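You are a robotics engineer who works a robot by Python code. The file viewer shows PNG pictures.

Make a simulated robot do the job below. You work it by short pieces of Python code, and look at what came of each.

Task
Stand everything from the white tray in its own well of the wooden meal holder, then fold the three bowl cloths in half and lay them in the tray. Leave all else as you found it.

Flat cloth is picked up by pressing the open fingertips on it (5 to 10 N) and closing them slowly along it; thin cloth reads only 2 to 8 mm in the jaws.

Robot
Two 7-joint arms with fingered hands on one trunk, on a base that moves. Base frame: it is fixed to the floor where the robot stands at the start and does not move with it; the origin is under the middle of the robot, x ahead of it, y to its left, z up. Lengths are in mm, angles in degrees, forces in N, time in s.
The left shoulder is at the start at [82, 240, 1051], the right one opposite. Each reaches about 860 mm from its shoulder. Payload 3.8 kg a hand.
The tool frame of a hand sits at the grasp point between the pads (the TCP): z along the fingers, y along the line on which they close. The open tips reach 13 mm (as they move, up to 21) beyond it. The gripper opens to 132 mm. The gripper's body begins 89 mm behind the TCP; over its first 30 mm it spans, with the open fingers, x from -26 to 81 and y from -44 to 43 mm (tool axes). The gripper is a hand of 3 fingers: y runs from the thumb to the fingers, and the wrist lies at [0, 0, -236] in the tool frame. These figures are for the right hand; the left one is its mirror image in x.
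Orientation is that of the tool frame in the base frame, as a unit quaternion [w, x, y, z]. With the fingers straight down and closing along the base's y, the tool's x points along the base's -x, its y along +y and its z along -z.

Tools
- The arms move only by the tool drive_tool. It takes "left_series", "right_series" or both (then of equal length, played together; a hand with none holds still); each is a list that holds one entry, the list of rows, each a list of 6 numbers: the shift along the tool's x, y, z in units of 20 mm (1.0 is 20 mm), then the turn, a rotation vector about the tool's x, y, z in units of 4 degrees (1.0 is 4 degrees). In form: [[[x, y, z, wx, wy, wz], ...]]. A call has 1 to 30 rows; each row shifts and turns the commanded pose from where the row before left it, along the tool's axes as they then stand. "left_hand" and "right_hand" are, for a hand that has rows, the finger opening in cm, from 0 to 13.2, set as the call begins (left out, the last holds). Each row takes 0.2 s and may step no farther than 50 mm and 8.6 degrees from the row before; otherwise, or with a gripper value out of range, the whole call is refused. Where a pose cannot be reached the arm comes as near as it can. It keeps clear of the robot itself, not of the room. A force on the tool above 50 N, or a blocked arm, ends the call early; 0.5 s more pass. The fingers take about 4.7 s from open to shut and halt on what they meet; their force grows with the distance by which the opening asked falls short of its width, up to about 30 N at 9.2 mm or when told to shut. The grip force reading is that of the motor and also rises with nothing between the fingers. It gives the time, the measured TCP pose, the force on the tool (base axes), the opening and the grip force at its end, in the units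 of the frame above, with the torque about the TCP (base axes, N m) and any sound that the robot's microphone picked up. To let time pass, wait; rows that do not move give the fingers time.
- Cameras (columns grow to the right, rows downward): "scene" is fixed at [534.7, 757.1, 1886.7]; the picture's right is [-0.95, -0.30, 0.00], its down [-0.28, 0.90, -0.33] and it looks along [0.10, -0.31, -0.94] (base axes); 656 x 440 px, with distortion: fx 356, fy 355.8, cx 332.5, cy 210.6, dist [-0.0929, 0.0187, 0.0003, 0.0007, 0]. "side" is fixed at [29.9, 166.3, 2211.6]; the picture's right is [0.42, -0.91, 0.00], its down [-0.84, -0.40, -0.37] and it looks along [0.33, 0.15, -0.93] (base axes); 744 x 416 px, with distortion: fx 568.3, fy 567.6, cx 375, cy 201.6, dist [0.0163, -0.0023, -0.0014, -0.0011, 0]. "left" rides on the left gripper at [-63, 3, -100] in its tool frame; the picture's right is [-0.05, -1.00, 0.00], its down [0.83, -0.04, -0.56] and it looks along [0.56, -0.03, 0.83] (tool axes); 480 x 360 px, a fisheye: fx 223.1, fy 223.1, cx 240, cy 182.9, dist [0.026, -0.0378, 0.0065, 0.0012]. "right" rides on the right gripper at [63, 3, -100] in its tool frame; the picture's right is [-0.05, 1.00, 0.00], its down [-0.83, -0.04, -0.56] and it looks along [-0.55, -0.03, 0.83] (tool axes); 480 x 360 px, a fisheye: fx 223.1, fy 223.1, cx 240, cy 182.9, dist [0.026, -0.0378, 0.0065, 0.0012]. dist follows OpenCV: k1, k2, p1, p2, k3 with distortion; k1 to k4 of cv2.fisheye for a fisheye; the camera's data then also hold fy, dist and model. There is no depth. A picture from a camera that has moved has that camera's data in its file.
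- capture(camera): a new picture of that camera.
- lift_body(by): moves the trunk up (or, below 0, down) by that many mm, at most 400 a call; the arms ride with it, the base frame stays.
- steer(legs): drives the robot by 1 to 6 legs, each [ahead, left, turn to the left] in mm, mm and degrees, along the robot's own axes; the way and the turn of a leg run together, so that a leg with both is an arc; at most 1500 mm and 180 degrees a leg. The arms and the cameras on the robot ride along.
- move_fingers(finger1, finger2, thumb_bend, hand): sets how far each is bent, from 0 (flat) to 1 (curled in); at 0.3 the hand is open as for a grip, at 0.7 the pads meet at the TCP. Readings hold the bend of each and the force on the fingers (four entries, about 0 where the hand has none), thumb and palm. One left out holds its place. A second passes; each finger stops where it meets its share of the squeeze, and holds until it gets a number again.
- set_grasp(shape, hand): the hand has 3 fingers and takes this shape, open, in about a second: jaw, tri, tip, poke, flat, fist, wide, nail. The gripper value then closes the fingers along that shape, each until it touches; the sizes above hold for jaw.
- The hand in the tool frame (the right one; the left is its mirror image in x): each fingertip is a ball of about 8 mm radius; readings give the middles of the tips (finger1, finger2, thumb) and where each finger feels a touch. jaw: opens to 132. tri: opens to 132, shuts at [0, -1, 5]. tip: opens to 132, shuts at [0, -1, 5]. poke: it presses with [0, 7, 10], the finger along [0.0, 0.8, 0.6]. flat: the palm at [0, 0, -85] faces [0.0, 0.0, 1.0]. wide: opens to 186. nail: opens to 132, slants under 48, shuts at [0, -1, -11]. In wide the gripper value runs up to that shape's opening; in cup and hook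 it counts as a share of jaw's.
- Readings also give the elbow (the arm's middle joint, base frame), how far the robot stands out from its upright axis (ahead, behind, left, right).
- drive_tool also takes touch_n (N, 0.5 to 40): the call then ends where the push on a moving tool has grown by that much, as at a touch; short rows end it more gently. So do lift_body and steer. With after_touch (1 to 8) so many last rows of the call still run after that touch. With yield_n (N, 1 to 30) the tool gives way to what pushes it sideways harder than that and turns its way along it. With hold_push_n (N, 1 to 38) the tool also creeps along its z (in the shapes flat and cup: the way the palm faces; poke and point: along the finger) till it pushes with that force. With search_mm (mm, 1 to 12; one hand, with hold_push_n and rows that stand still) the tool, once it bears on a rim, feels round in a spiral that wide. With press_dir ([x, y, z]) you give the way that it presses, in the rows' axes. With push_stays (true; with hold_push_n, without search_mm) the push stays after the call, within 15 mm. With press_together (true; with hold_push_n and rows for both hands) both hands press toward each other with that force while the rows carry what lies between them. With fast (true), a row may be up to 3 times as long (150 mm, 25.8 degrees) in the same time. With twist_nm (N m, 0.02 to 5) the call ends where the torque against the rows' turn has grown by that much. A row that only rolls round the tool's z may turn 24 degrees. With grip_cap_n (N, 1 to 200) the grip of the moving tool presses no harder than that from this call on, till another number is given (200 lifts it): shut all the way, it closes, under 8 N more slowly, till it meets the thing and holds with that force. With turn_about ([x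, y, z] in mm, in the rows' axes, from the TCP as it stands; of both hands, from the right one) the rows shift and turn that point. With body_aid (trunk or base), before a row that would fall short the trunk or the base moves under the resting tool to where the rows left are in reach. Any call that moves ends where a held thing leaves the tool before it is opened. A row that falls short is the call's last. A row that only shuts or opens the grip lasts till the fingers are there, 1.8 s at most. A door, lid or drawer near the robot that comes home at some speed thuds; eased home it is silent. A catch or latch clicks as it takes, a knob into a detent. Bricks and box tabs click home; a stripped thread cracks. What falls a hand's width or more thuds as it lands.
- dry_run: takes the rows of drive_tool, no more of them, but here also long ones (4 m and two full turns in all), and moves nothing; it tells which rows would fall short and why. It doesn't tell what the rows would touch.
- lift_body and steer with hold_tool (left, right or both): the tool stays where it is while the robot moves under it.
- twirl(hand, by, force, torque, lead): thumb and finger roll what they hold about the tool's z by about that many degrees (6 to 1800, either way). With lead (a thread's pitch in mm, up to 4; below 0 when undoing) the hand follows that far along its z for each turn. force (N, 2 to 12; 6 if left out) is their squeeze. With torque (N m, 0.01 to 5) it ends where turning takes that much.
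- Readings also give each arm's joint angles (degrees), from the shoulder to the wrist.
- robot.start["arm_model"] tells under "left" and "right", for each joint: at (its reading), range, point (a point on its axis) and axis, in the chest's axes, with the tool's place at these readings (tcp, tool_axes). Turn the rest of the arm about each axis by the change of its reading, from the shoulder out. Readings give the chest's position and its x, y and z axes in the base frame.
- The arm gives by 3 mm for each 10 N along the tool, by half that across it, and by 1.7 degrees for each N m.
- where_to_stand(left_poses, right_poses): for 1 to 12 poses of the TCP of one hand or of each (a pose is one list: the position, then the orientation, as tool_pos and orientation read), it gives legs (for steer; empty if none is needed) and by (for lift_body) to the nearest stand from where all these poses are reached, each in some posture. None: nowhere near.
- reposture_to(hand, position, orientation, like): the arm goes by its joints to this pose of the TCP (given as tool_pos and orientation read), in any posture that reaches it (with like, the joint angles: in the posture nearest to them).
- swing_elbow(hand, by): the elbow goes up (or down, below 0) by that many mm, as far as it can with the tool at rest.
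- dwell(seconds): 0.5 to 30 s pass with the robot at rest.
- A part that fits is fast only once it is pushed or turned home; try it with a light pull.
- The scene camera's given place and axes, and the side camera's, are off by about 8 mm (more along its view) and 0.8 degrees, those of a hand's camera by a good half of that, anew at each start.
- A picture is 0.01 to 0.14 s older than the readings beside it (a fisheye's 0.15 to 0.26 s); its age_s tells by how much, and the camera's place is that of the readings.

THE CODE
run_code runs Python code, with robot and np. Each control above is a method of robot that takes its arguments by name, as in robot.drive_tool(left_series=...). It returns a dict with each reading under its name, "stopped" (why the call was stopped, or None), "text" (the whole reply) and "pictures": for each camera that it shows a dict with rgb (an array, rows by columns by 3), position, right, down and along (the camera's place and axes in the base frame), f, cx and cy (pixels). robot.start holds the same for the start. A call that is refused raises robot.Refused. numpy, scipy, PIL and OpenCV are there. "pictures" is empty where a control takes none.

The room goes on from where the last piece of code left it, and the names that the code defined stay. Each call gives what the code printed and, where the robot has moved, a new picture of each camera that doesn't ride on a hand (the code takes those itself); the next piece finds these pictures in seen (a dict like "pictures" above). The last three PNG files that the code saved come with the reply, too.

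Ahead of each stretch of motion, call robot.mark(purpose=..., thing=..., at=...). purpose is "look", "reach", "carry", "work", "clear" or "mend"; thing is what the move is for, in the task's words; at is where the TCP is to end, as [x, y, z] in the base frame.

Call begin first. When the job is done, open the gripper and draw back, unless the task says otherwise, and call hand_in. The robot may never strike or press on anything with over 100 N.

Request:
begin()

```text
The code runs in /workdir/runs/start0.
clock: 0.0
left_tool_pos: [404.0, 455.3, 1003.3]
left_orientation: [0.003, -0.003, 1.0, 0.001]
left_force: [0.0, 0.0, 0.0]
left_wrist_torque: [0.0, 0.0, 0.0]
left_grip_width: 131.8
left_finger_force: 0.0
left_shape: jaw
left_bend: [0.3, 0.3, 0.3]
left_finger forces: [0.0, 0.1, 0.1, 0.0, 0.0, 0.0]
left_fingertips: [[-12.5, 73.6, 4.1], [11.9, 74.0, 5.5], [0.6, -74.3, 4.0]]
left_joint angles: [58.4, 121.3, -20.0, 103.8, -60.9, 93.8, -71.4]
left_elbow: [114.0, 522.9, 1203.8]
right_tool_pos: [371.7, -38.7, 999.7]
right_orientation: [-0.001, 0.003, 1.0, 0.003]
right_force: [0.0, 0.0, 0.0]
right_wrist_torque: [0.0, 0.0, 0.0]
right_grip_width: 131.8
right_finger_force: 0.1
right_shape: jaw
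right_bend: [0.3, 0.3, 0.3]
right_finger forces: [0.0, 0.0, 0.1, 0.0, 0.1, 0.0]
right_fingertips: [[11.6, 74.0, 4.8], [-11.7, 73.9, 4.3], [-0.8, -74.4, 4.4]]
right_joint angles: [132.2, 53.1, -66.5, 116.2, 115.5, -96.7, 6.3]
right_elbow: [376.1, -334.8, 1186.8]
trunk travel left (down, up): [-361.0, 120.0]
robot x, y, heading: [-1.1, 2.7, 0.0]
stands out: [490.0, 280.0, 600.0, 400.0]
chest position: [44.4, -0.1, 1060.2]
chest axes: [[0.8821, 0.0, -0.4711], [0.0, 1.0, 0.0], [0.4711, 0.0, 0.8821]]
at 0 s; pictures: scene, side
```

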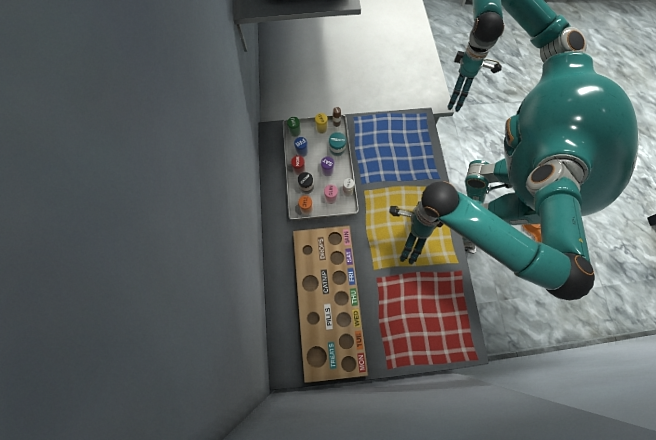

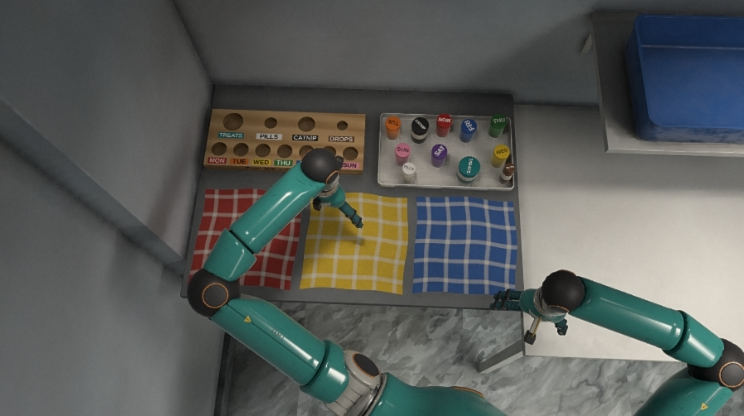

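```python
import numpy as np, cv2
from PIL import Image
print(robot.start.keys())
print({k:(v if k!='rgb' else v.shape) for k,v in robot.start['pictures']['scene'].items()})
print(robot.start['arm_model'])
S0=robot.start['pictures']
def crop(p,box,s,name):
    im=Image.fromarray(p['rgb'] if isinstance(p,dict) else p).crop(box)
    im=im.resize((int(im.width*s),int(im.height*s)),Image.LANCZOS); im.save(name)
crop(S0['scene'],(250,95,500,400),4,'a.png')
crop(S0['side'],(180,80,540,320),4,'b.png')
L=robot.capture(camera='left'); R=robot.capture(camera='right')
print(L.keys())
pl=L['pictures']['left'];pr=R['pictures']['right']
print({k:(v if k!='rgb' else v.shape) for k,v in pl.items()})
Image.fromarray(np.hstack([pl['rgb'],pr['rgb']])).resize((1920,720),Image.LANCZOS).save('c.png')
```

```text
dict_keys(['stopped', 'text', 'clock', 'left_tool_pos', 'left_orientation', 'left_force', 'left_wrist_torque', 'left_grip_width', 'left_finger_force', 'left_shape', 'left_bend', 'left_finger forces', 'left_fingertips', 'left_joint angles', 'left_elbow', 'right_tool_pos', 'right_orientation', 'right_force', 'right_wrist_torque', 'right_grip_width', 'right_finger_force', 'right_shape', 'right_bend', 'right_finger forces', 'right_fingertips', 'right_joint angles', 'right_elbow', 'trunk travel left (down, up)', 'robot x, y, heading', 'stands out', 'chest position', 'chest axes', 'pictures', 'arm_model'])
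{'position': array([ 534.7,  757.1, 1886.7]), 'right': array([-0.954 , -0.2997,  0.    ]), 'down': array([-0.2829,  0.9006, -0.3299]), 'along': array([ 0.0989, -0.3147, -0.944 ]), 'f': 356.0, 'cx': 332.5, 'cy': 210.6, 'fy': 355.8, 'dist': array([-0.0929,  0.0187,  0.0003,  0.0007,  0.    ]), 'model': 'radial', 'age_s': 0.081, 'rgb': (440, 656, 3)}
{'left': {'at': [58.44, 121.3, -20.03, 103.76, -60.86, 93.75, -71.4], 'range': [[-66.0, 170.0], [-23.0, 147.0], [-147.0, 147.0], [2.0, 144.0], [-164.0, 164.0], [-115.0, 115.0], [-172.0, 172.0]], 'point': [[20.0, 173.9, 0.0], [37.4, 240.0, 9.3], [17.3, 326.0, 48.8], [-6.7, 523.5, 159.4], [69.2, 518.4, 224.0], [231.5, 454.9, 326.8], [257.7, 455.0, 278.5]], 'axis': [[0.0, -0.9553, -0.2955], [0.5233, -0.2518, 0.8141], [0.2077, -0.8888, -0.4085], [0.5972, 0.446, -0.6667], [-0.8019, 0.3139, -0.5083], [0.2755, 0.9493, 0.1515], [-0.4764, -0.002, 0.8792]], 'slides': [False, False, False, False, False, False, False], 'tcp': [344.1, 455.3, 119.0], 'tool_axes': [[-0.8792, -0.0048, -0.4765], [-0.0052, 1.0, -0.0005], [0.4764, 0.002, -0.8792]]}, 'right': {'at': [132.16, 53.1, -66.51, 116.21, 115.45, -96.72, 6.26], 'range': [[-66.0, 170.0], [-23.0, 147.0], [-147.0, 147.0], [2.0, 144.0], [-164.0, 164.0], [-115.0, 115.0], [-172.0, 172.0]], 'point': [[20.0, -173.9, 0.0], [35.1, -232.8, 32.6], [93.2, -271.5, 99.6], [232.6, -335.0, 267.9], [236.2, -239.7, 297.4], [206.3, -39.9, 309.4], [232.2, -39.7, 260.9]], 'axis': [[0.0, -0.9553, 0.2955], [0.6712, -0.2191, -0.7082], [0.6004, -0.3996, 0.6927], [-0.7889, -0.1539, 0.595], [-0.1474, 0.9873, 0.0598], [0.8777, 0.1028, 0.468], [0.47, 0.0051, -0.8826]], 'slides': [False, False, False, False, False, False, False], 'tcp': [317.4, -38.7, 100.8], 'tool_axes': [[-0.8827, 0.0063, -0.47], [0.0032, 1.0, 0.0075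], [0.47, 0.0051, -0.8826]]}}
dict_keys(['stopped', 'text', 'taken', 'pictures'])
{'position': array([ 467. ,  458.4, 1104. ]), 'right': array([ 0.0557, -0.9985, -0.0035]), 'down': array([-0.8338, -0.0484,  0.55  ]), 'along': array([-0.5493, -0.0276, -0.8352]), 'f': 223.1, 'cx': 240.0, 'cy': 182.9, 'fy': 223.1, 'dist': array([ 0.026 , -0.0378,  0.0065,  0.0012]), 'model': 'fisheye', 'age_s': 0.183, 'rgb': (360, 480, 3)}
at 0 s; pictures: a.png, b.png, c.png
```

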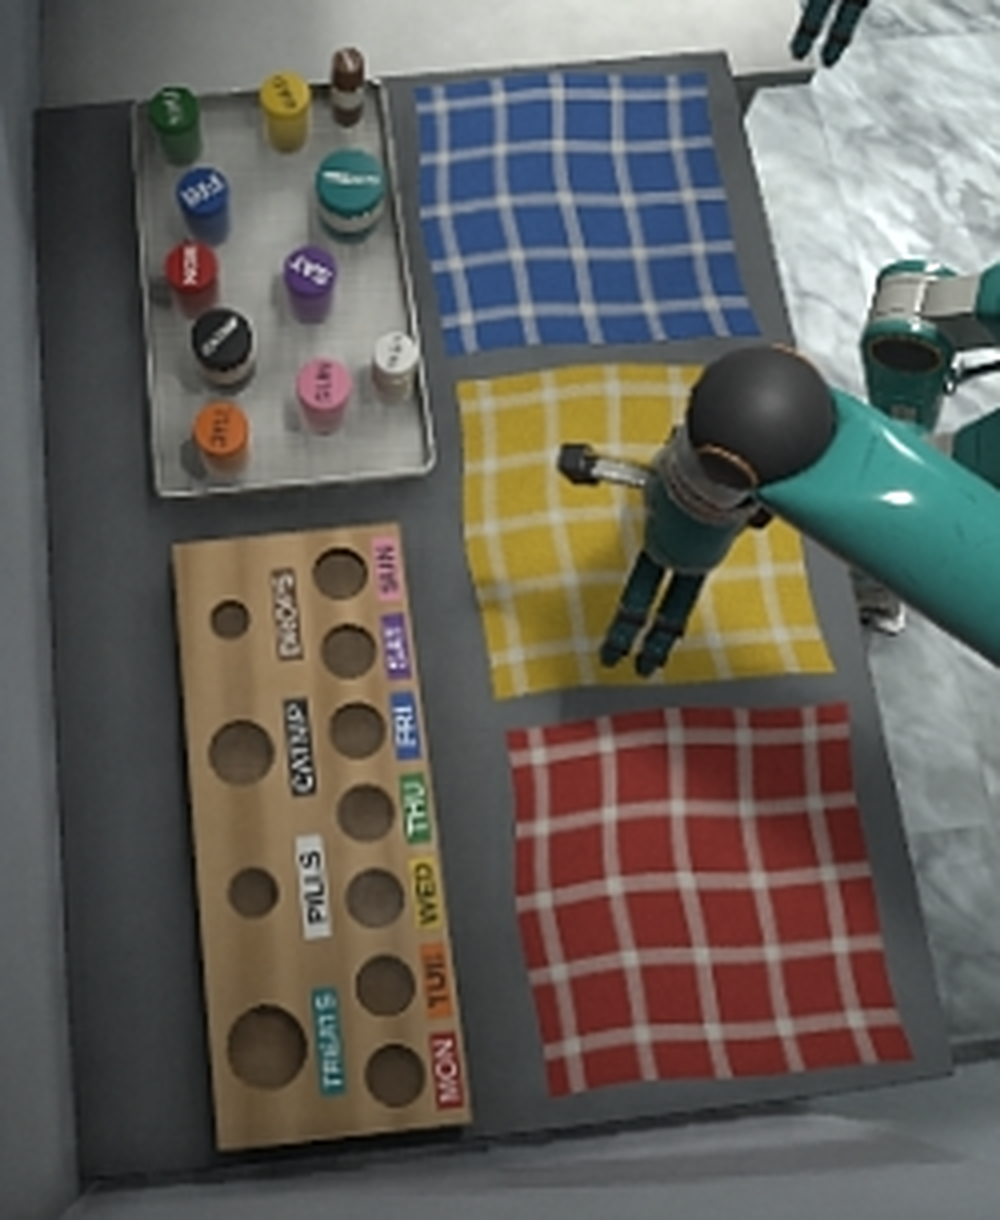

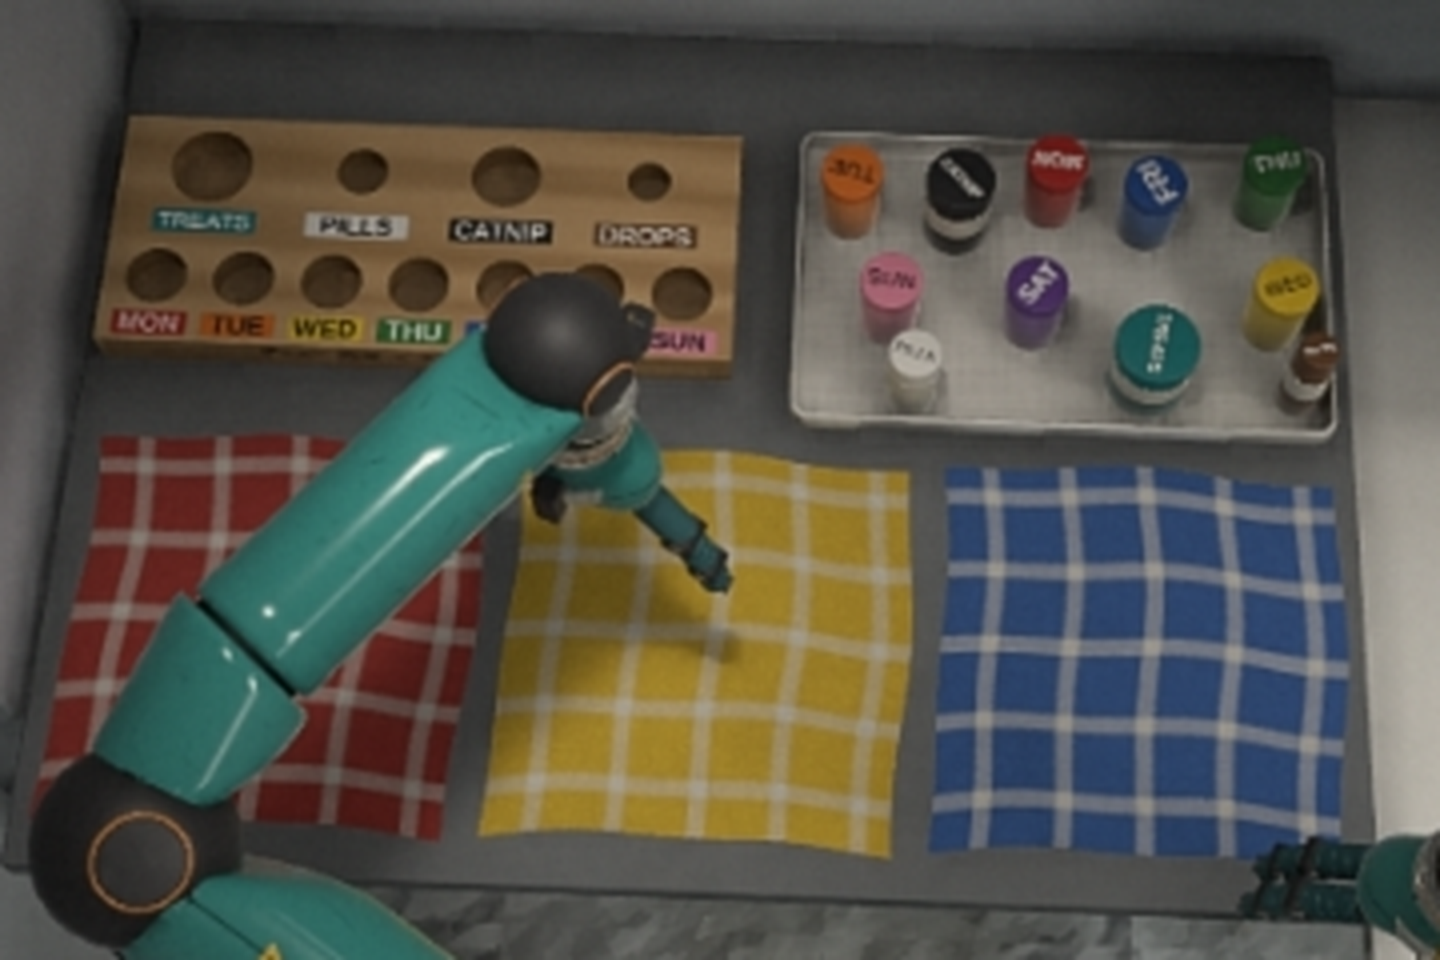

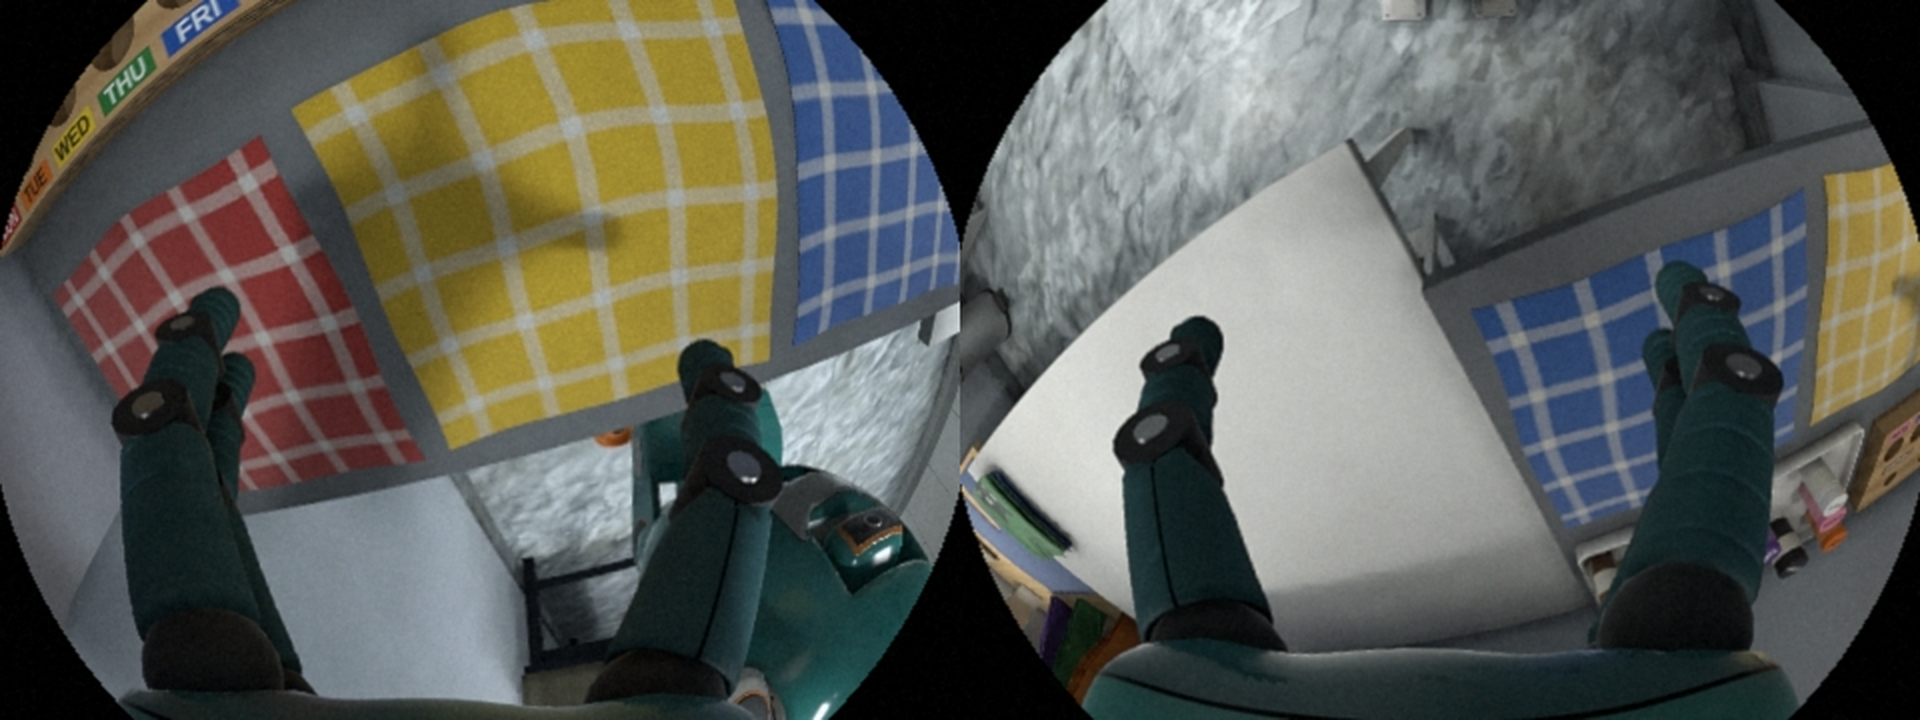

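```python
from scipy.spatial.transform import Rotation as Rot
from scipy.optimize import least_squares
np.set_printoptions(precision=1,suppress=True,linewidth=160)
def KD(p):
    return np.array([[p['f'],0,p['cx']],[0,p['fy'],p['cy']],[0,0,1.]]),np.array(p['dist'],float)
def RC(p):
    M=np.array([p['right'],p['down'],p['along']],float).T
    u,s,v=np.linalg.svd(M); return u@v
def rays(p,uv):
    uv=np.array(uv,float).reshape(-1,1,2);K,D=KD(p)
    if p['model']=='fisheye': n=cv2.fisheye.undistortPoints(uv,K,D)
    else: n=cv2.undistortPointsIter(uv,K,D,None,None,(cv2.TERM_CRITERIA_COUNT|cv2.TERM_CRITERIA_EPS,50,1e-9))
    n=np.c_[n.reshape(-1,2),np.ones(len(uv))]
    d=n@RC(p).T
    return d/np.linalg.norm(d,axis=1)[:,None]
def proj(p,X):
    X=np.array(X,float).reshape(-1,3);c=(X-p['position'])@RC(p);K,D=KD(p)
    if p['model']=='fisheye':
        r=np.hypot(c[:,0],c[:,1]);th=np.arctan2(r,c[:,2])
        td=th*(1+D[0]*th**2+D[1]*th**4+D[2]*th**6+D[3]*th**8)
        s=td/np.maximum(r,1e-9)
        return np.c_[K[0,0]*c[:,0]*s+K[0,2],K[1,1]*c[:,1]*s+K[1,2]]
    return cv2.projectPoints(c,np.zeros(3),np.zeros(3),K,D)[0].reshape(-1,2)
def onz(p,uv,z):
    d=rays(p,uv);o=p['position'];return o+d*((z-o[2])/d[:,2])[:,None]
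def tri(*obs):
    A=np.zeros((3,3));b=np.zeros(3);L=[]
    for p,uv in obs:
        d=rays(p,uv)[0];M=np.eye(3)-np.outer(d,d);A+=M;b+=M@p['position'];L.append((M,p['position']))
    X=np.linalg.solve(A,b);return X,max(np.linalg.norm(M@(X-o)) for M,o in L)
sc,sd=S0['scene'],S0['side']
A=lambda x,y:(250+(x+.5)/4-.5,95+(y+.5)/4-.5)
B=lambda x,y:(180+(x+.5)/4-.5,80+(y+.5)/4-.5)
Cl=lambda x,y:((x+.5)/2-.5,(y+.5)/2-.5)
Cr=lambda x,y:((x-960+.5)/2-.5,(y+.5)/2-.5)
F={'blue_fr':((415,88),(1333,488)),'blue_fl':((449,356),(947,468)),'blue_nl':((762,336),(929,851)),
'yel_fr':((458,381),(909,472)),'yel_nr':None,'yel_nl':((835,672),(479,835)),'red_nr':((848,704),(440,840)),'red_fl':((553,1097),(102,437)),
'hold_fr':((173,545),(743,137)),'hold_fl':((218,1148),(130,116)),'hold_nr':((399,524),(732,360)),'hold_nl':((471,1123),(95,338)),
'wTREATS':((266,1046),(212,165)),'wPILLS':((253,892),(362,171)),'wCATNIP':((241,752),(506,176)),'wDROPS':((230,619),(649,181)),
'wMON':((394,1075),(156,274)),'wTUE':((385,985),(243,278)),'wWED':((375,897),(331,281)),'wTHU':((366,812),(418,284)),'wSUN':((339,573),(682,293)),
'TUE':((221,428),(853,173)),'CATNIP':((222,338),(961,179)),'MON':((191,264),(1058,160)),'FRI':((202,189),(1156,181)),'THU':((174,107),(1277,161)),
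'SUN':((323,383),(892,279)),'SAT':((310,268),(1038,282)),'WED':((284,93),(1287,283)),'PILLS':((395,354),(915,353)),'TREATS':((350,178),(1158,343)),'DROPS':((347,57),(1322,343)),
'tray_fl':((157,497),(803,133)),'tray_nl':((435,472),(790,417)),'tab_fr':((35,110),(1332,57)),'tab_nl':((953,1074),(5,868))}
for k,v in F.items():
    if v: 
        X,e=tri((sc,A(*v[0])),(sd,B(*v[1])));print(k,X,round(e,1))
print('yel_fl',tri((sc,A(497,699)),(pl,Cl(292,107))))
print('yel_nl',tri((sc,A(835,672)),(pl,Cl(449,449))),tri((sd,B(479,835)),(pl,Cl(449,449))))
print('red_nr',tri((sc,A(848,704)),(pl,Cl(425,461))))
print('red_fr',tri((sc,A(507,730)),(pl,Cl(261,136))))
print('yel_nr',tri((sd,B(891,857)),(pl,Cl(769,361)),(pr,Cr(1826,175))),tri((pl,Cl(769,361)),(pr,Cr(1826,175))))
print('blue_nl',tri((pl,Cl(793,346)),(pr,Cr(1805,188))))
print('blue_nr',tri((sc,A(706,72)),(pr,Cr(1472,309))))
```

```text
blue_fr [671.7  68.3 848.2] 6.9
blue_fl [577.3 299.6 848.1] 5.4
blue_nl [341.9 208.4 851.5] 5.7
yel_fr [563.9 320.  851.1] 6.2
yel_nl [234.2 459.4 851.8] 4.9
red_nr [220.8 479.7 852.1] 4.2
red_fl [361.  803.4 851. ] 3.3
hold_fr [729.4 518.1 873. ] 5.1
hold_fl [566.6 899.3 871.2] 3.7
hold_nr [575.1 453.  876.2] 4.4
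hold_nl [412.9 833.6 873.8] 2.7
wTREATS [556.1 828.3 875.4] 3.9
wPILLS [595.3 735.8 875.4] 4.4
wCATNIP [633.2 647.4 875.5] 4.7
wDROPS [670.7 559.2 876.4] 5.2
wMON [469.7 820.1 875.9] 3.6
wTUE [491.7 767.1 876.2] 4.1
wWED [514.6 714.  876.3] 4.5
wTHU [536.9 661.1 877.3] 4.9
wSUN [605.5 502.7 876.4] 5.4
TUE [718.  432.1 908.5] 5.8
CATNIP [739.7 366.  915.3] 5.3
MON [781.7 314.4 913.3] 6.5
FRI [794.7 250.8 913.8] 7.0
THU [841.9 185.4 912.5] 6.4
SUN [656.9 377.  911.7] 5.9
SAT [693.8 291.5 914.8] 6.6
WED [761.4 148.  913.6] 6.9
PILLS [612.3 341.7 918.8] 5.8
TREATS [687.9 206.5 912.6] 7.1
DROPS [719.5 114.1 934.6] 6.6
tray_fl [754.5 484.6 864.8] 5.8
tray_nl [560.  403.2 866.1] 5.9
tab_fr [978.4 181.4 842.9] 5.7
tab_nl [ 94.9 711.1 844.1] 3.7
yel_fl (array([471.6, 554.6, 875.9]), np.float64(3.111331241587721))
yel_nl (array([247.4, 466.8, 879.7]), np.float64(2.6758709135324854)) (array([229.1, 465.8, 857.3]), np.float64(4.342726411011734))
red_nr (array([232.5, 485.2, 877.3]), np.float64(1.532228297385239))
red_fr (array([458.3, 573.6, 875.9]), np.float64(3.6970267853520578))
yel_nr (array([324.5, 231.8, 858.1]), np.float64(3.610404562120082)) (array([325.8, 233.1, 858.7]), np.float64(2.5804276978348244))
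blue_nl (array([339.3, 212.9, 857.1]), np.float64(2.2634235440818617))
blue_nr (array([438.1, -24.2, 850.6]), np.float64(5.2692878075885705))
at 0 s; pictures: none, as the robot has not moved
```

```python
crop(S0['scene'],(200,0,656,440),3,'a.png')
crop(S0['side'],(0,0,744,416),2.5,'b.png')
TH=np.radians(23.1)
ED=np.array([np.cos(TH),np.sin(TH),0]);ES=np.array([-np.sin(TH),np.cos(TH),0]);EZ=np.array([0,0,1.])
RT=np.c_[ED,ES,EZ]
toT=lambda X:np.array(X,float)@RT
toB=lambda X:np.array(X,float)@RT.T
for k,v in F.items():
    if v: 
        X,e=tri((sc,A(*v[0])),(sd,B(*v[1])));print(k,toT(X))
print(toT(onz(sc,[A(78,1190),A(500,1135),A(35,110),A(725,52),A(953,1074)],848)))
print(toT(onz(sd,[B(135,20),B(100,300),B(5,868),B(1332,57),B(1370,925)],848)))
print(robot.start['text'])
```

```text
blue_fr [ 644.7 -200.7  848.2]
blue_fl [648.5  49.1 848.1]
blue_nl [396.3  57.6 851.5]
yel_fr [644.2  73.1 851.1]
yel_nl [395.6 330.7 851.8]
red_nr [391.3 354.6 852.1]
red_fl [647.3 597.4 851. ]
hold_fr [874.1 190.4 873. ]
hold_fl [874.  604.9 871.2]
hold_nr [706.7 191.  876.2]
hold_nl [706.9 604.7 873.8]
wTREATS [836.5 543.7 875.4]
wPILLS [836.3 443.2 875.4]
wCATNIP [836.4 347.  875.5]
wDROPS [836.3 251.2 876.4]
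wMON [753.8 570.1 875.9]
wTUE [753.2 512.7 876.2]
wWED [753.4 454.8 876.3]
wTHU [753.2 397.5 877.3]
wSUN [754.2 224.8 876.4]
TUE [829.9 115.8 908.5]
CATNIP [823.9  46.4 915.3]
MON [842.4 -17.5 913.3]
FRI [829.3 -81.1 913.8]
THU [ 847.2 -159.8  912.5]
SUN [752.1  89.1 911.7]
SAT [752.5  -4.1 914.8]
WED [ 758.4 -162.6  913.6]
PILLS [697.3  74.1 918.8]
TREATS [713.8 -80.  912.6]
DROPS [ 706.6 -177.3  934.6]
tray_fl [884.1 149.7 864.8]
tray_nl [673.3 151.2 866.1]
tab_fr [ 971.1 -217.   842.9]
tab_nl [366.3 616.9 844.1]
[[ 973.5  622.4  848. ]
 [ 687.3  614.9  848. ]
 [ 974.  -219.1  848. ]
 [ 373.4 -220.4  848. ]
 [ 369.5  613.   848. ]]
[[ 962.8  623.5  848. ]
 [ 745.6  617.   848. ]
 [ 364.4  619.2  848. ]
 [ 962.7 -211.3  848. ]
 [ 358.3 -202.2  848. ]]
clock: 0.0
left_tool_pos: [404.0, 455.3, 1003.3]
left_orientation: [0.003, -0.003, 1.0, 0.001]
left_force: [0.0, 0.0, 0.0]
left_wrist_torque: [0.0, 0.0, 0.0]
left_grip_width: 131.8
left_finger_force: 0.0
left_shape: jaw
left_bend: [0.3, 0.3, 0.3]
left_finger forces: [0.0, 0.1, 0.1, 0.0, 0.0, 0.0]
left_fingertips: [[-12.5, 73.6, 4.1], [11.9, 74.0, 5.5], [0.6, -74.3, 4.0]]
left_joint angles: [58.4, 121.3, -20.0, 103.8, -60.9, 93.8, -71.4]
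left_elbow: [114.0, 522.9, 1203.8]
right_tool_pos: [371.7, -38.7, 999.7]
right_orientation: [-0.001, 0.003, 1.0, 0.003]
right_force: [0.0, 0.0, 0.0]
right_wrist_torque: [0.0, 0.0, 0.0]
right_grip_width: 131.8
right_finger_force: 0.1
right_shape: jaw
right_bend: [0.3, 0.3, 0.3]
right_finger forces: [0.0, 0.0, 0.1, 0.0, 0.1, 0.0]
right_fingertips: [[11.6, 74.0, 4.8], [-11.7, 73.9, 4.3], [-0.8, -74.4, 4.4]]
right_joint angles: [132.2, 53.1, -66.5, 116.2, 115.5, -96.7, 6.3]
right_elbow: [376.1, -334.8, 1186.8]
trunk travel left (down, up): [-361.0, 120.0]
robot x, y, heading: [-1.1, 2.7, 0.0]
stands out: [490.0, 280.0, 600.0, 400.0]
chest position: [44.4, -0.1, 1060.2]
chest axes: [[0.8821, 0.0, -0.4711], [0.0, 1.0, 0.0], [0.4711, 0.0, 0.8821]]
at 0 s; pictures: a.png, b.png
```

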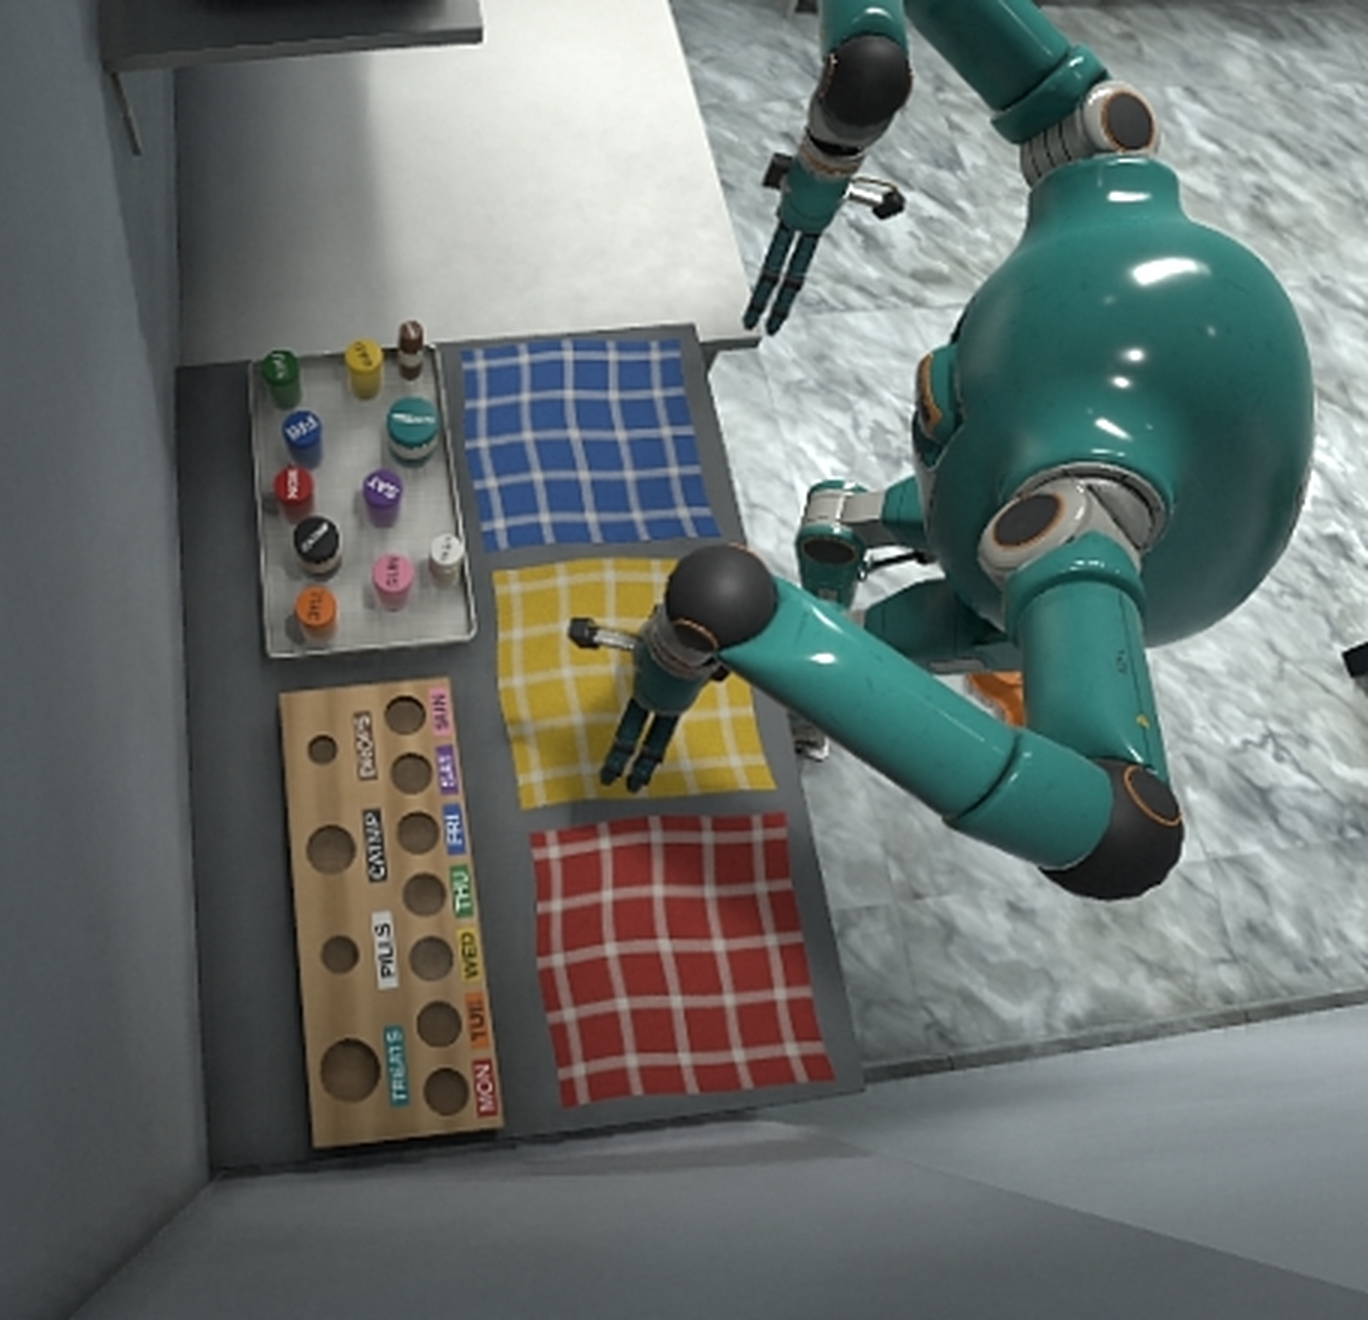

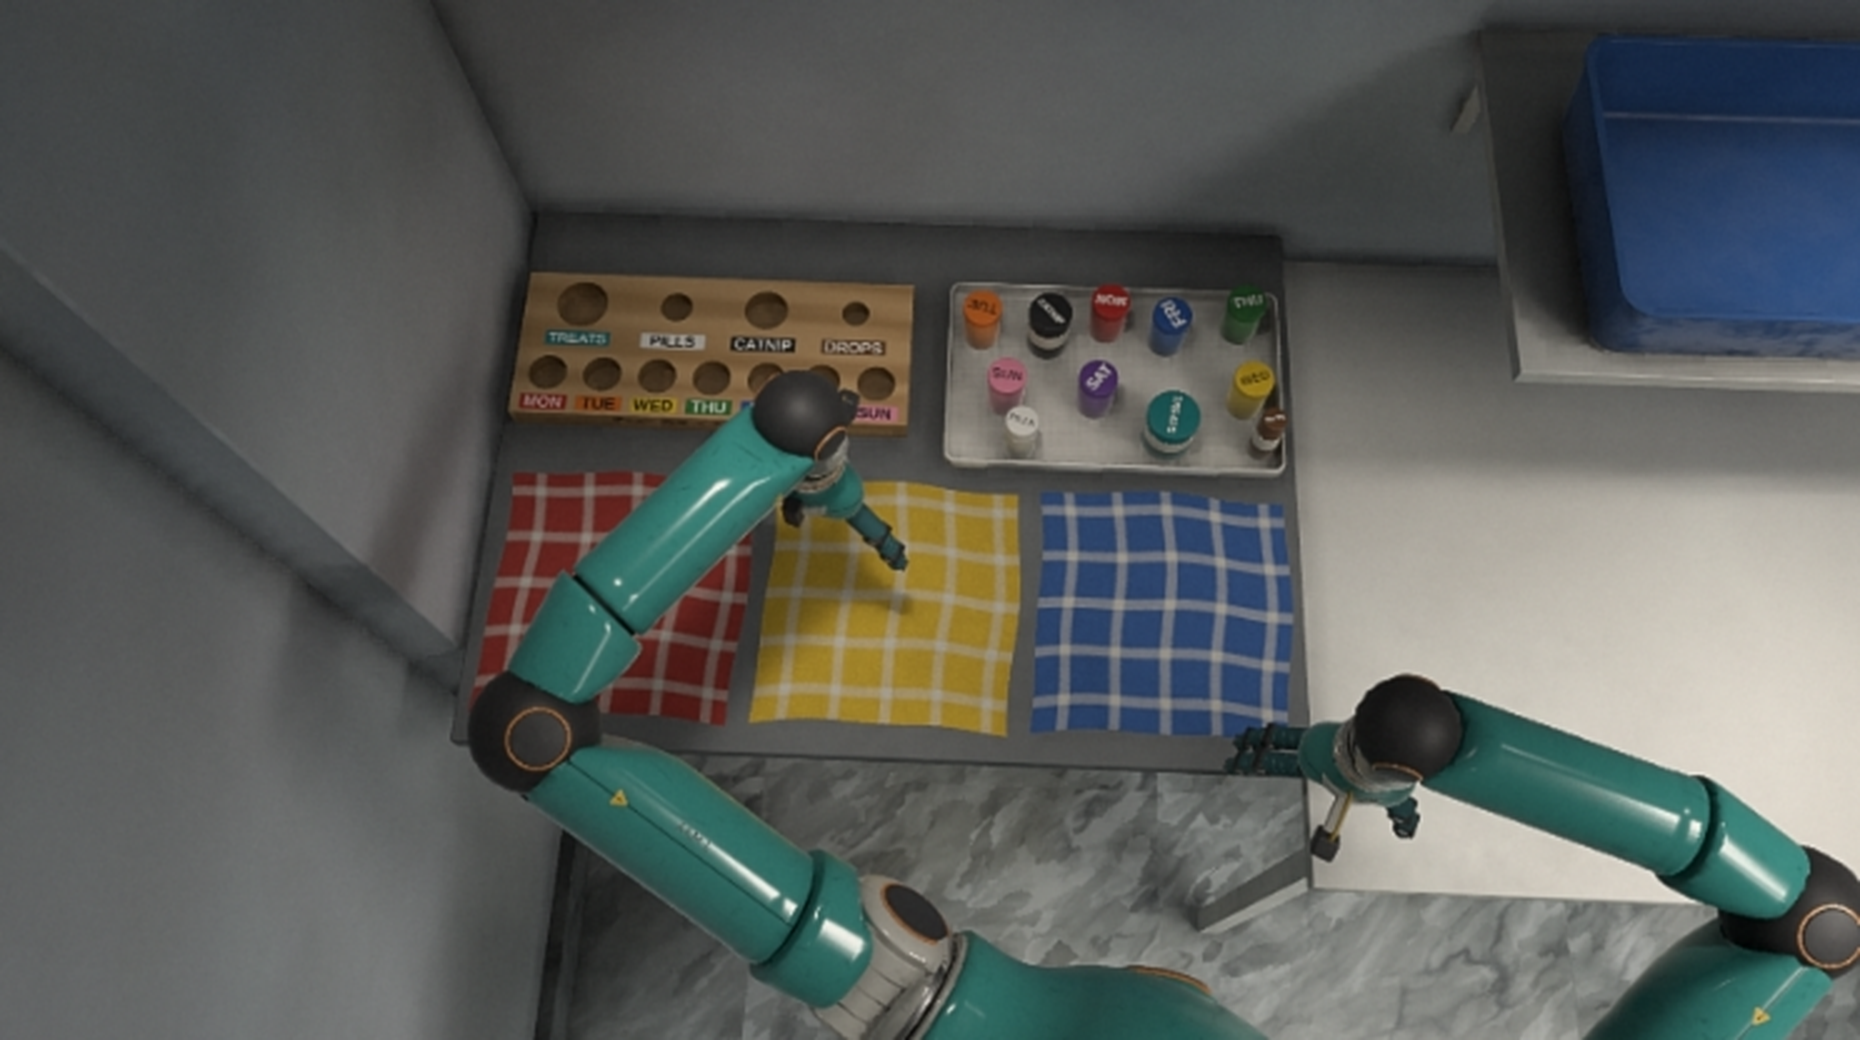

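```python
crop(pl,(280,160,480,360),5,'a.png')
crop(sc,(440,40,656,260),5,'b.png')
# wall features
b25=lambda x,y:((x+.5)/2.5-.5,(y+.5)/2.5-.5)
a3=lambda x,y:(200+(x+.5)/3-.5,(y+.5)/3-.5)
print('wall step',toT(onz(sd,[b25(459,650),b25(457,692),b25(451,741)],848)))
print('floor line scene',toT(onz(sc,[a3(866,1075),a3(1366,995)],0)), toT(onz(sd,[b25(560,850),b25(535,1035)],0)))
print('white table corner',[toT(tri((sc,a3(758,340)),(sd,b25(1313,888)))[0]),tri((sc,a3(758,340)),(sd,b25(1313,888)))[1]])
print('shelf corner',[toT(tri((sc,a3(481,40)),(sd,b25(1516,378)))[0]),tri((sc,a3(481,40)),(sd,b25(1516,378)))[1]])
print('leg foot',toT(onz(sd,[b25(1200,915)],0)))
X,e=tri((sc,a3(720,597)),(sd,b25(803,413)));print('wrist ball',X,e, 55/3/356*((X-sc['position'])@sc['along']),47/2.5/568*((X-sd['position'])@sd['along']))
```

```text
wall step [[456.3 628.  848. ]
 [414.  623.2 848. ]
 [365.6 621.2 848. ]]
floor line scene [[  19.5  692.4    0. ]
 [-938.   688.3    0. ]] [[374.1 727.4   0. ]
 [110.  728.1   0. ]]
white table corner [array([ 268.4, -226.1,  783.5]), np.float64(8.498424766403627)]
shelf corner [array([ 630.9, -313.8, 1175.4]), np.float64(6.156150746551681)]
leg foot [[ 311.7 -244.5    0. ]]
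wrist ball [ 405.1  452.7 1231.3] 3.0905698417923944 36.13712682283237 35.7834989202107
at 0 s; pictures: a.png, b.png
```

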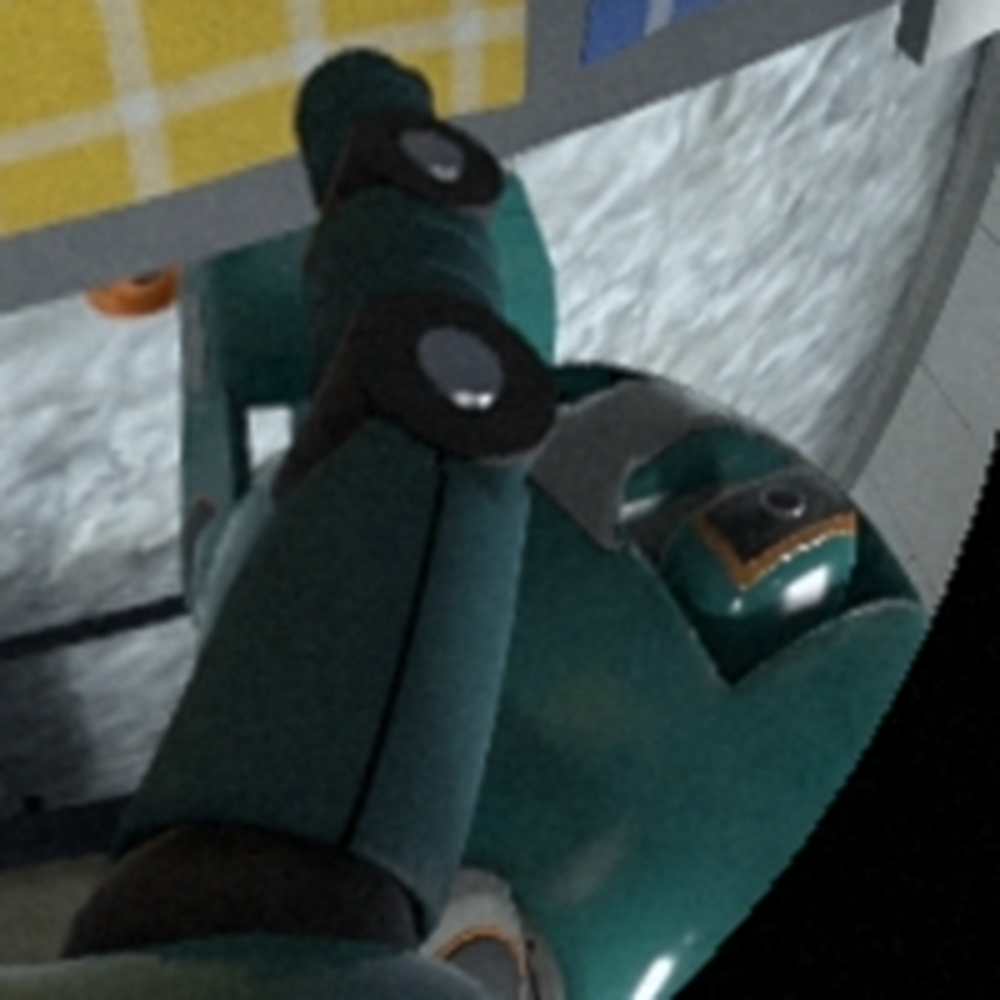

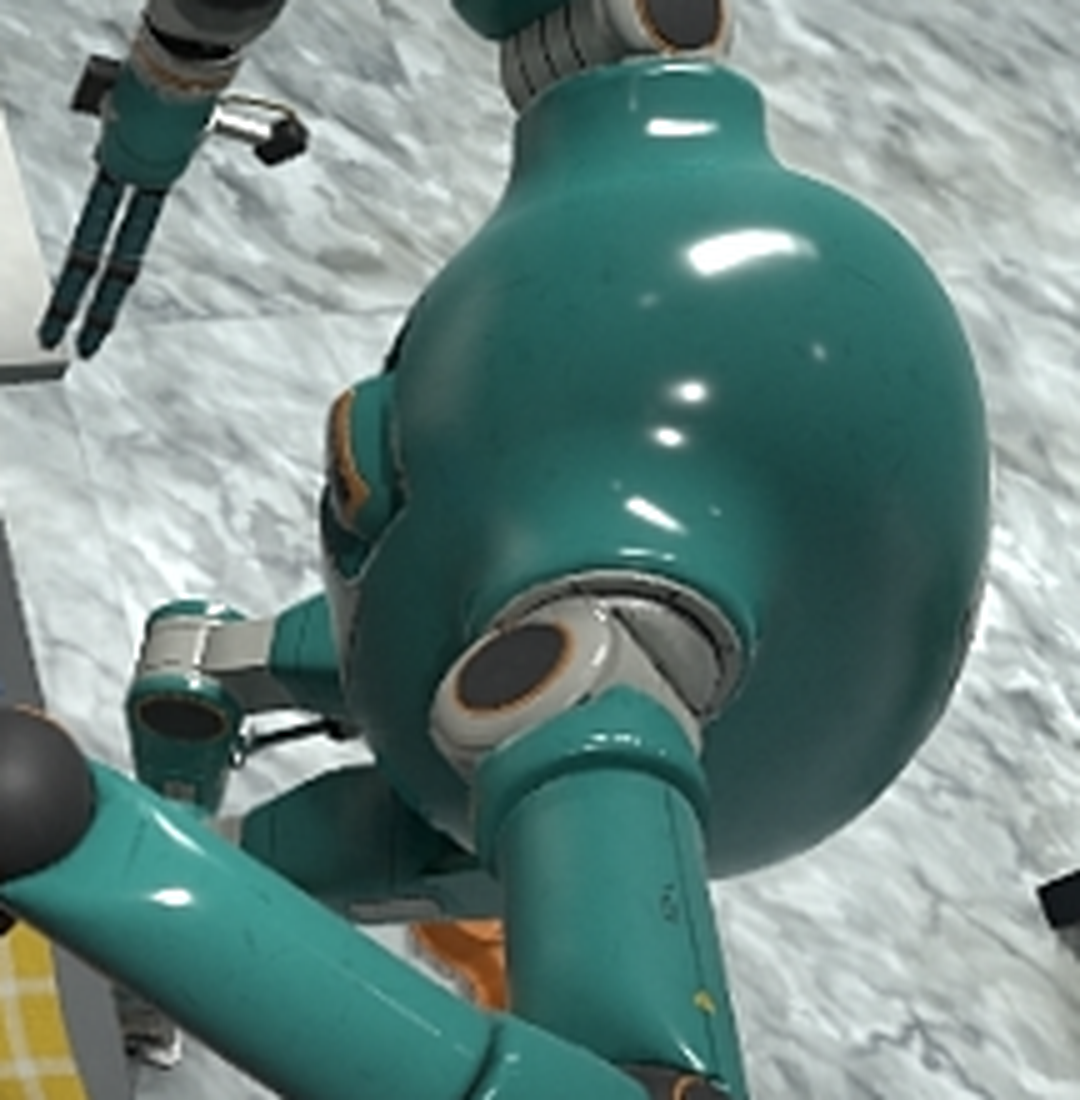

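```python
b5=lambda x,y:(440+(x+.5)/5-.5,40+(y+.5)/5-.5)
for z in (0,100,200,300,400):
    print(z,onz(sc,[b5(185,650),b5(130,700),b5(160,1050),b5(460,960)],z))
a5=lambda x,y:(280+(x+.5)/5-.5,160+(y+.5)/5-.5)
print('cam face',tri((sc,b5(345,490)),(pl,a5(782,500))))
print('orange',tri((sc,b5(470,975)),(pl,a5(135,295))))
# ellipsoid fit to the chest's outline
sil=[(sc,[b5(*q) for q in [(430,275),(322,510),(345,700),(400,800),(760,868),(880,795),(965,650),(990,480),(965,300),(880,200)]]),
(pl,[a5(*q) for q in [(680,385),(800,460),(890,560),(925,620)]]),
(sd,[b25(*q) for q in [(1060,967),(1130,967),(1210,992),(1260,1035)]])]
CP=np.array(robot.start['chest position']);CA=np.array(robot.start['chest axes']).T
def res(q):
    out=[]
    for p,uv in sil:
        d=rays(p,uv)@CA/q[2:5];o=((p['position']-CP)@CA-[q[0],0,q[1]])/q[2:5]
        d/=np.linalg.norm(d,axis=1)[:,None]
        out+=list((np.linalg.norm(o-(d@o)[:,None]*d,axis=1)-1)*200)
    return out
s=least_squares(res,[0,-100,180,180,250]);print(s.x,np.array(res(s.x)))
q=s.x
g=np.random.randn(20000,3);g/=np.linalg.norm(g,axis=1)[:,None];P=(g*q[2:5]+[q[0],0,q[1]])@CA.T+CP
for z in range(700,1250,50):
    m=abs(P[:,2]-z)<10
    if m.any():print(z,P[m,0].max().round(),toT(P[m])[:,0].max().round())
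crop(pr,(140,0,480,200),4,'a.png')
```

```text
0 [[  -7.6 -375.4    0. ]
 [  45.  -290.1    0. ]
 [ -63.1  115.7    0. ]
 [-379.4  -89.4    0. ]]
100 [[  21.2 -315.4  100. ]
 [  71.  -234.6  100. ]
 [ -31.4  149.7  100. ]
 [-330.9  -44.5  100. ]]
200 [[  49.9 -255.3  200. ]
 [  96.9 -179.1  200. ]
 [   0.3  183.7  200. ]
 [-282.5    0.3  200. ]]
300 [[  78.6 -195.3  300. ]
 [ 122.9 -123.6  300. ]
 [  31.9  217.7  300. ]
 [-234.    45.2  300. ]]
400 [[ 107.4 -135.3  400. ]
 [ 148.8  -68.1  400. ]
 [  63.6  251.7  400. ]
 [-185.6   90.1  400. ]]
cam face (array([178. ,  32.4, 923.9]), np.float64(2.6149168226496458))
orange (array([-223. ,   90.5,  341.8]), np.float64(13.663102351138699))
[   6.7 -222.7  192.4  174.1  343.4] [ 12.2  11.    5.2   4.1  -6.3   0.2  -4.2  -5.2   7.7  10.4  -5.9  -4.6  -4.8  -4.6   5.   -5.4  -9.3 -10. ]
700 78.0 82.0
750 109.0 112.0
800 134.0 134.0
850 154.0 153.0
900 168.0 166.0
950 177.0 174.0
1000 180.0 176.0
1050 178.0 173.0
1100 166.0 161.0
1150 137.0 130.0
at 0 s; pictures: a.png
```

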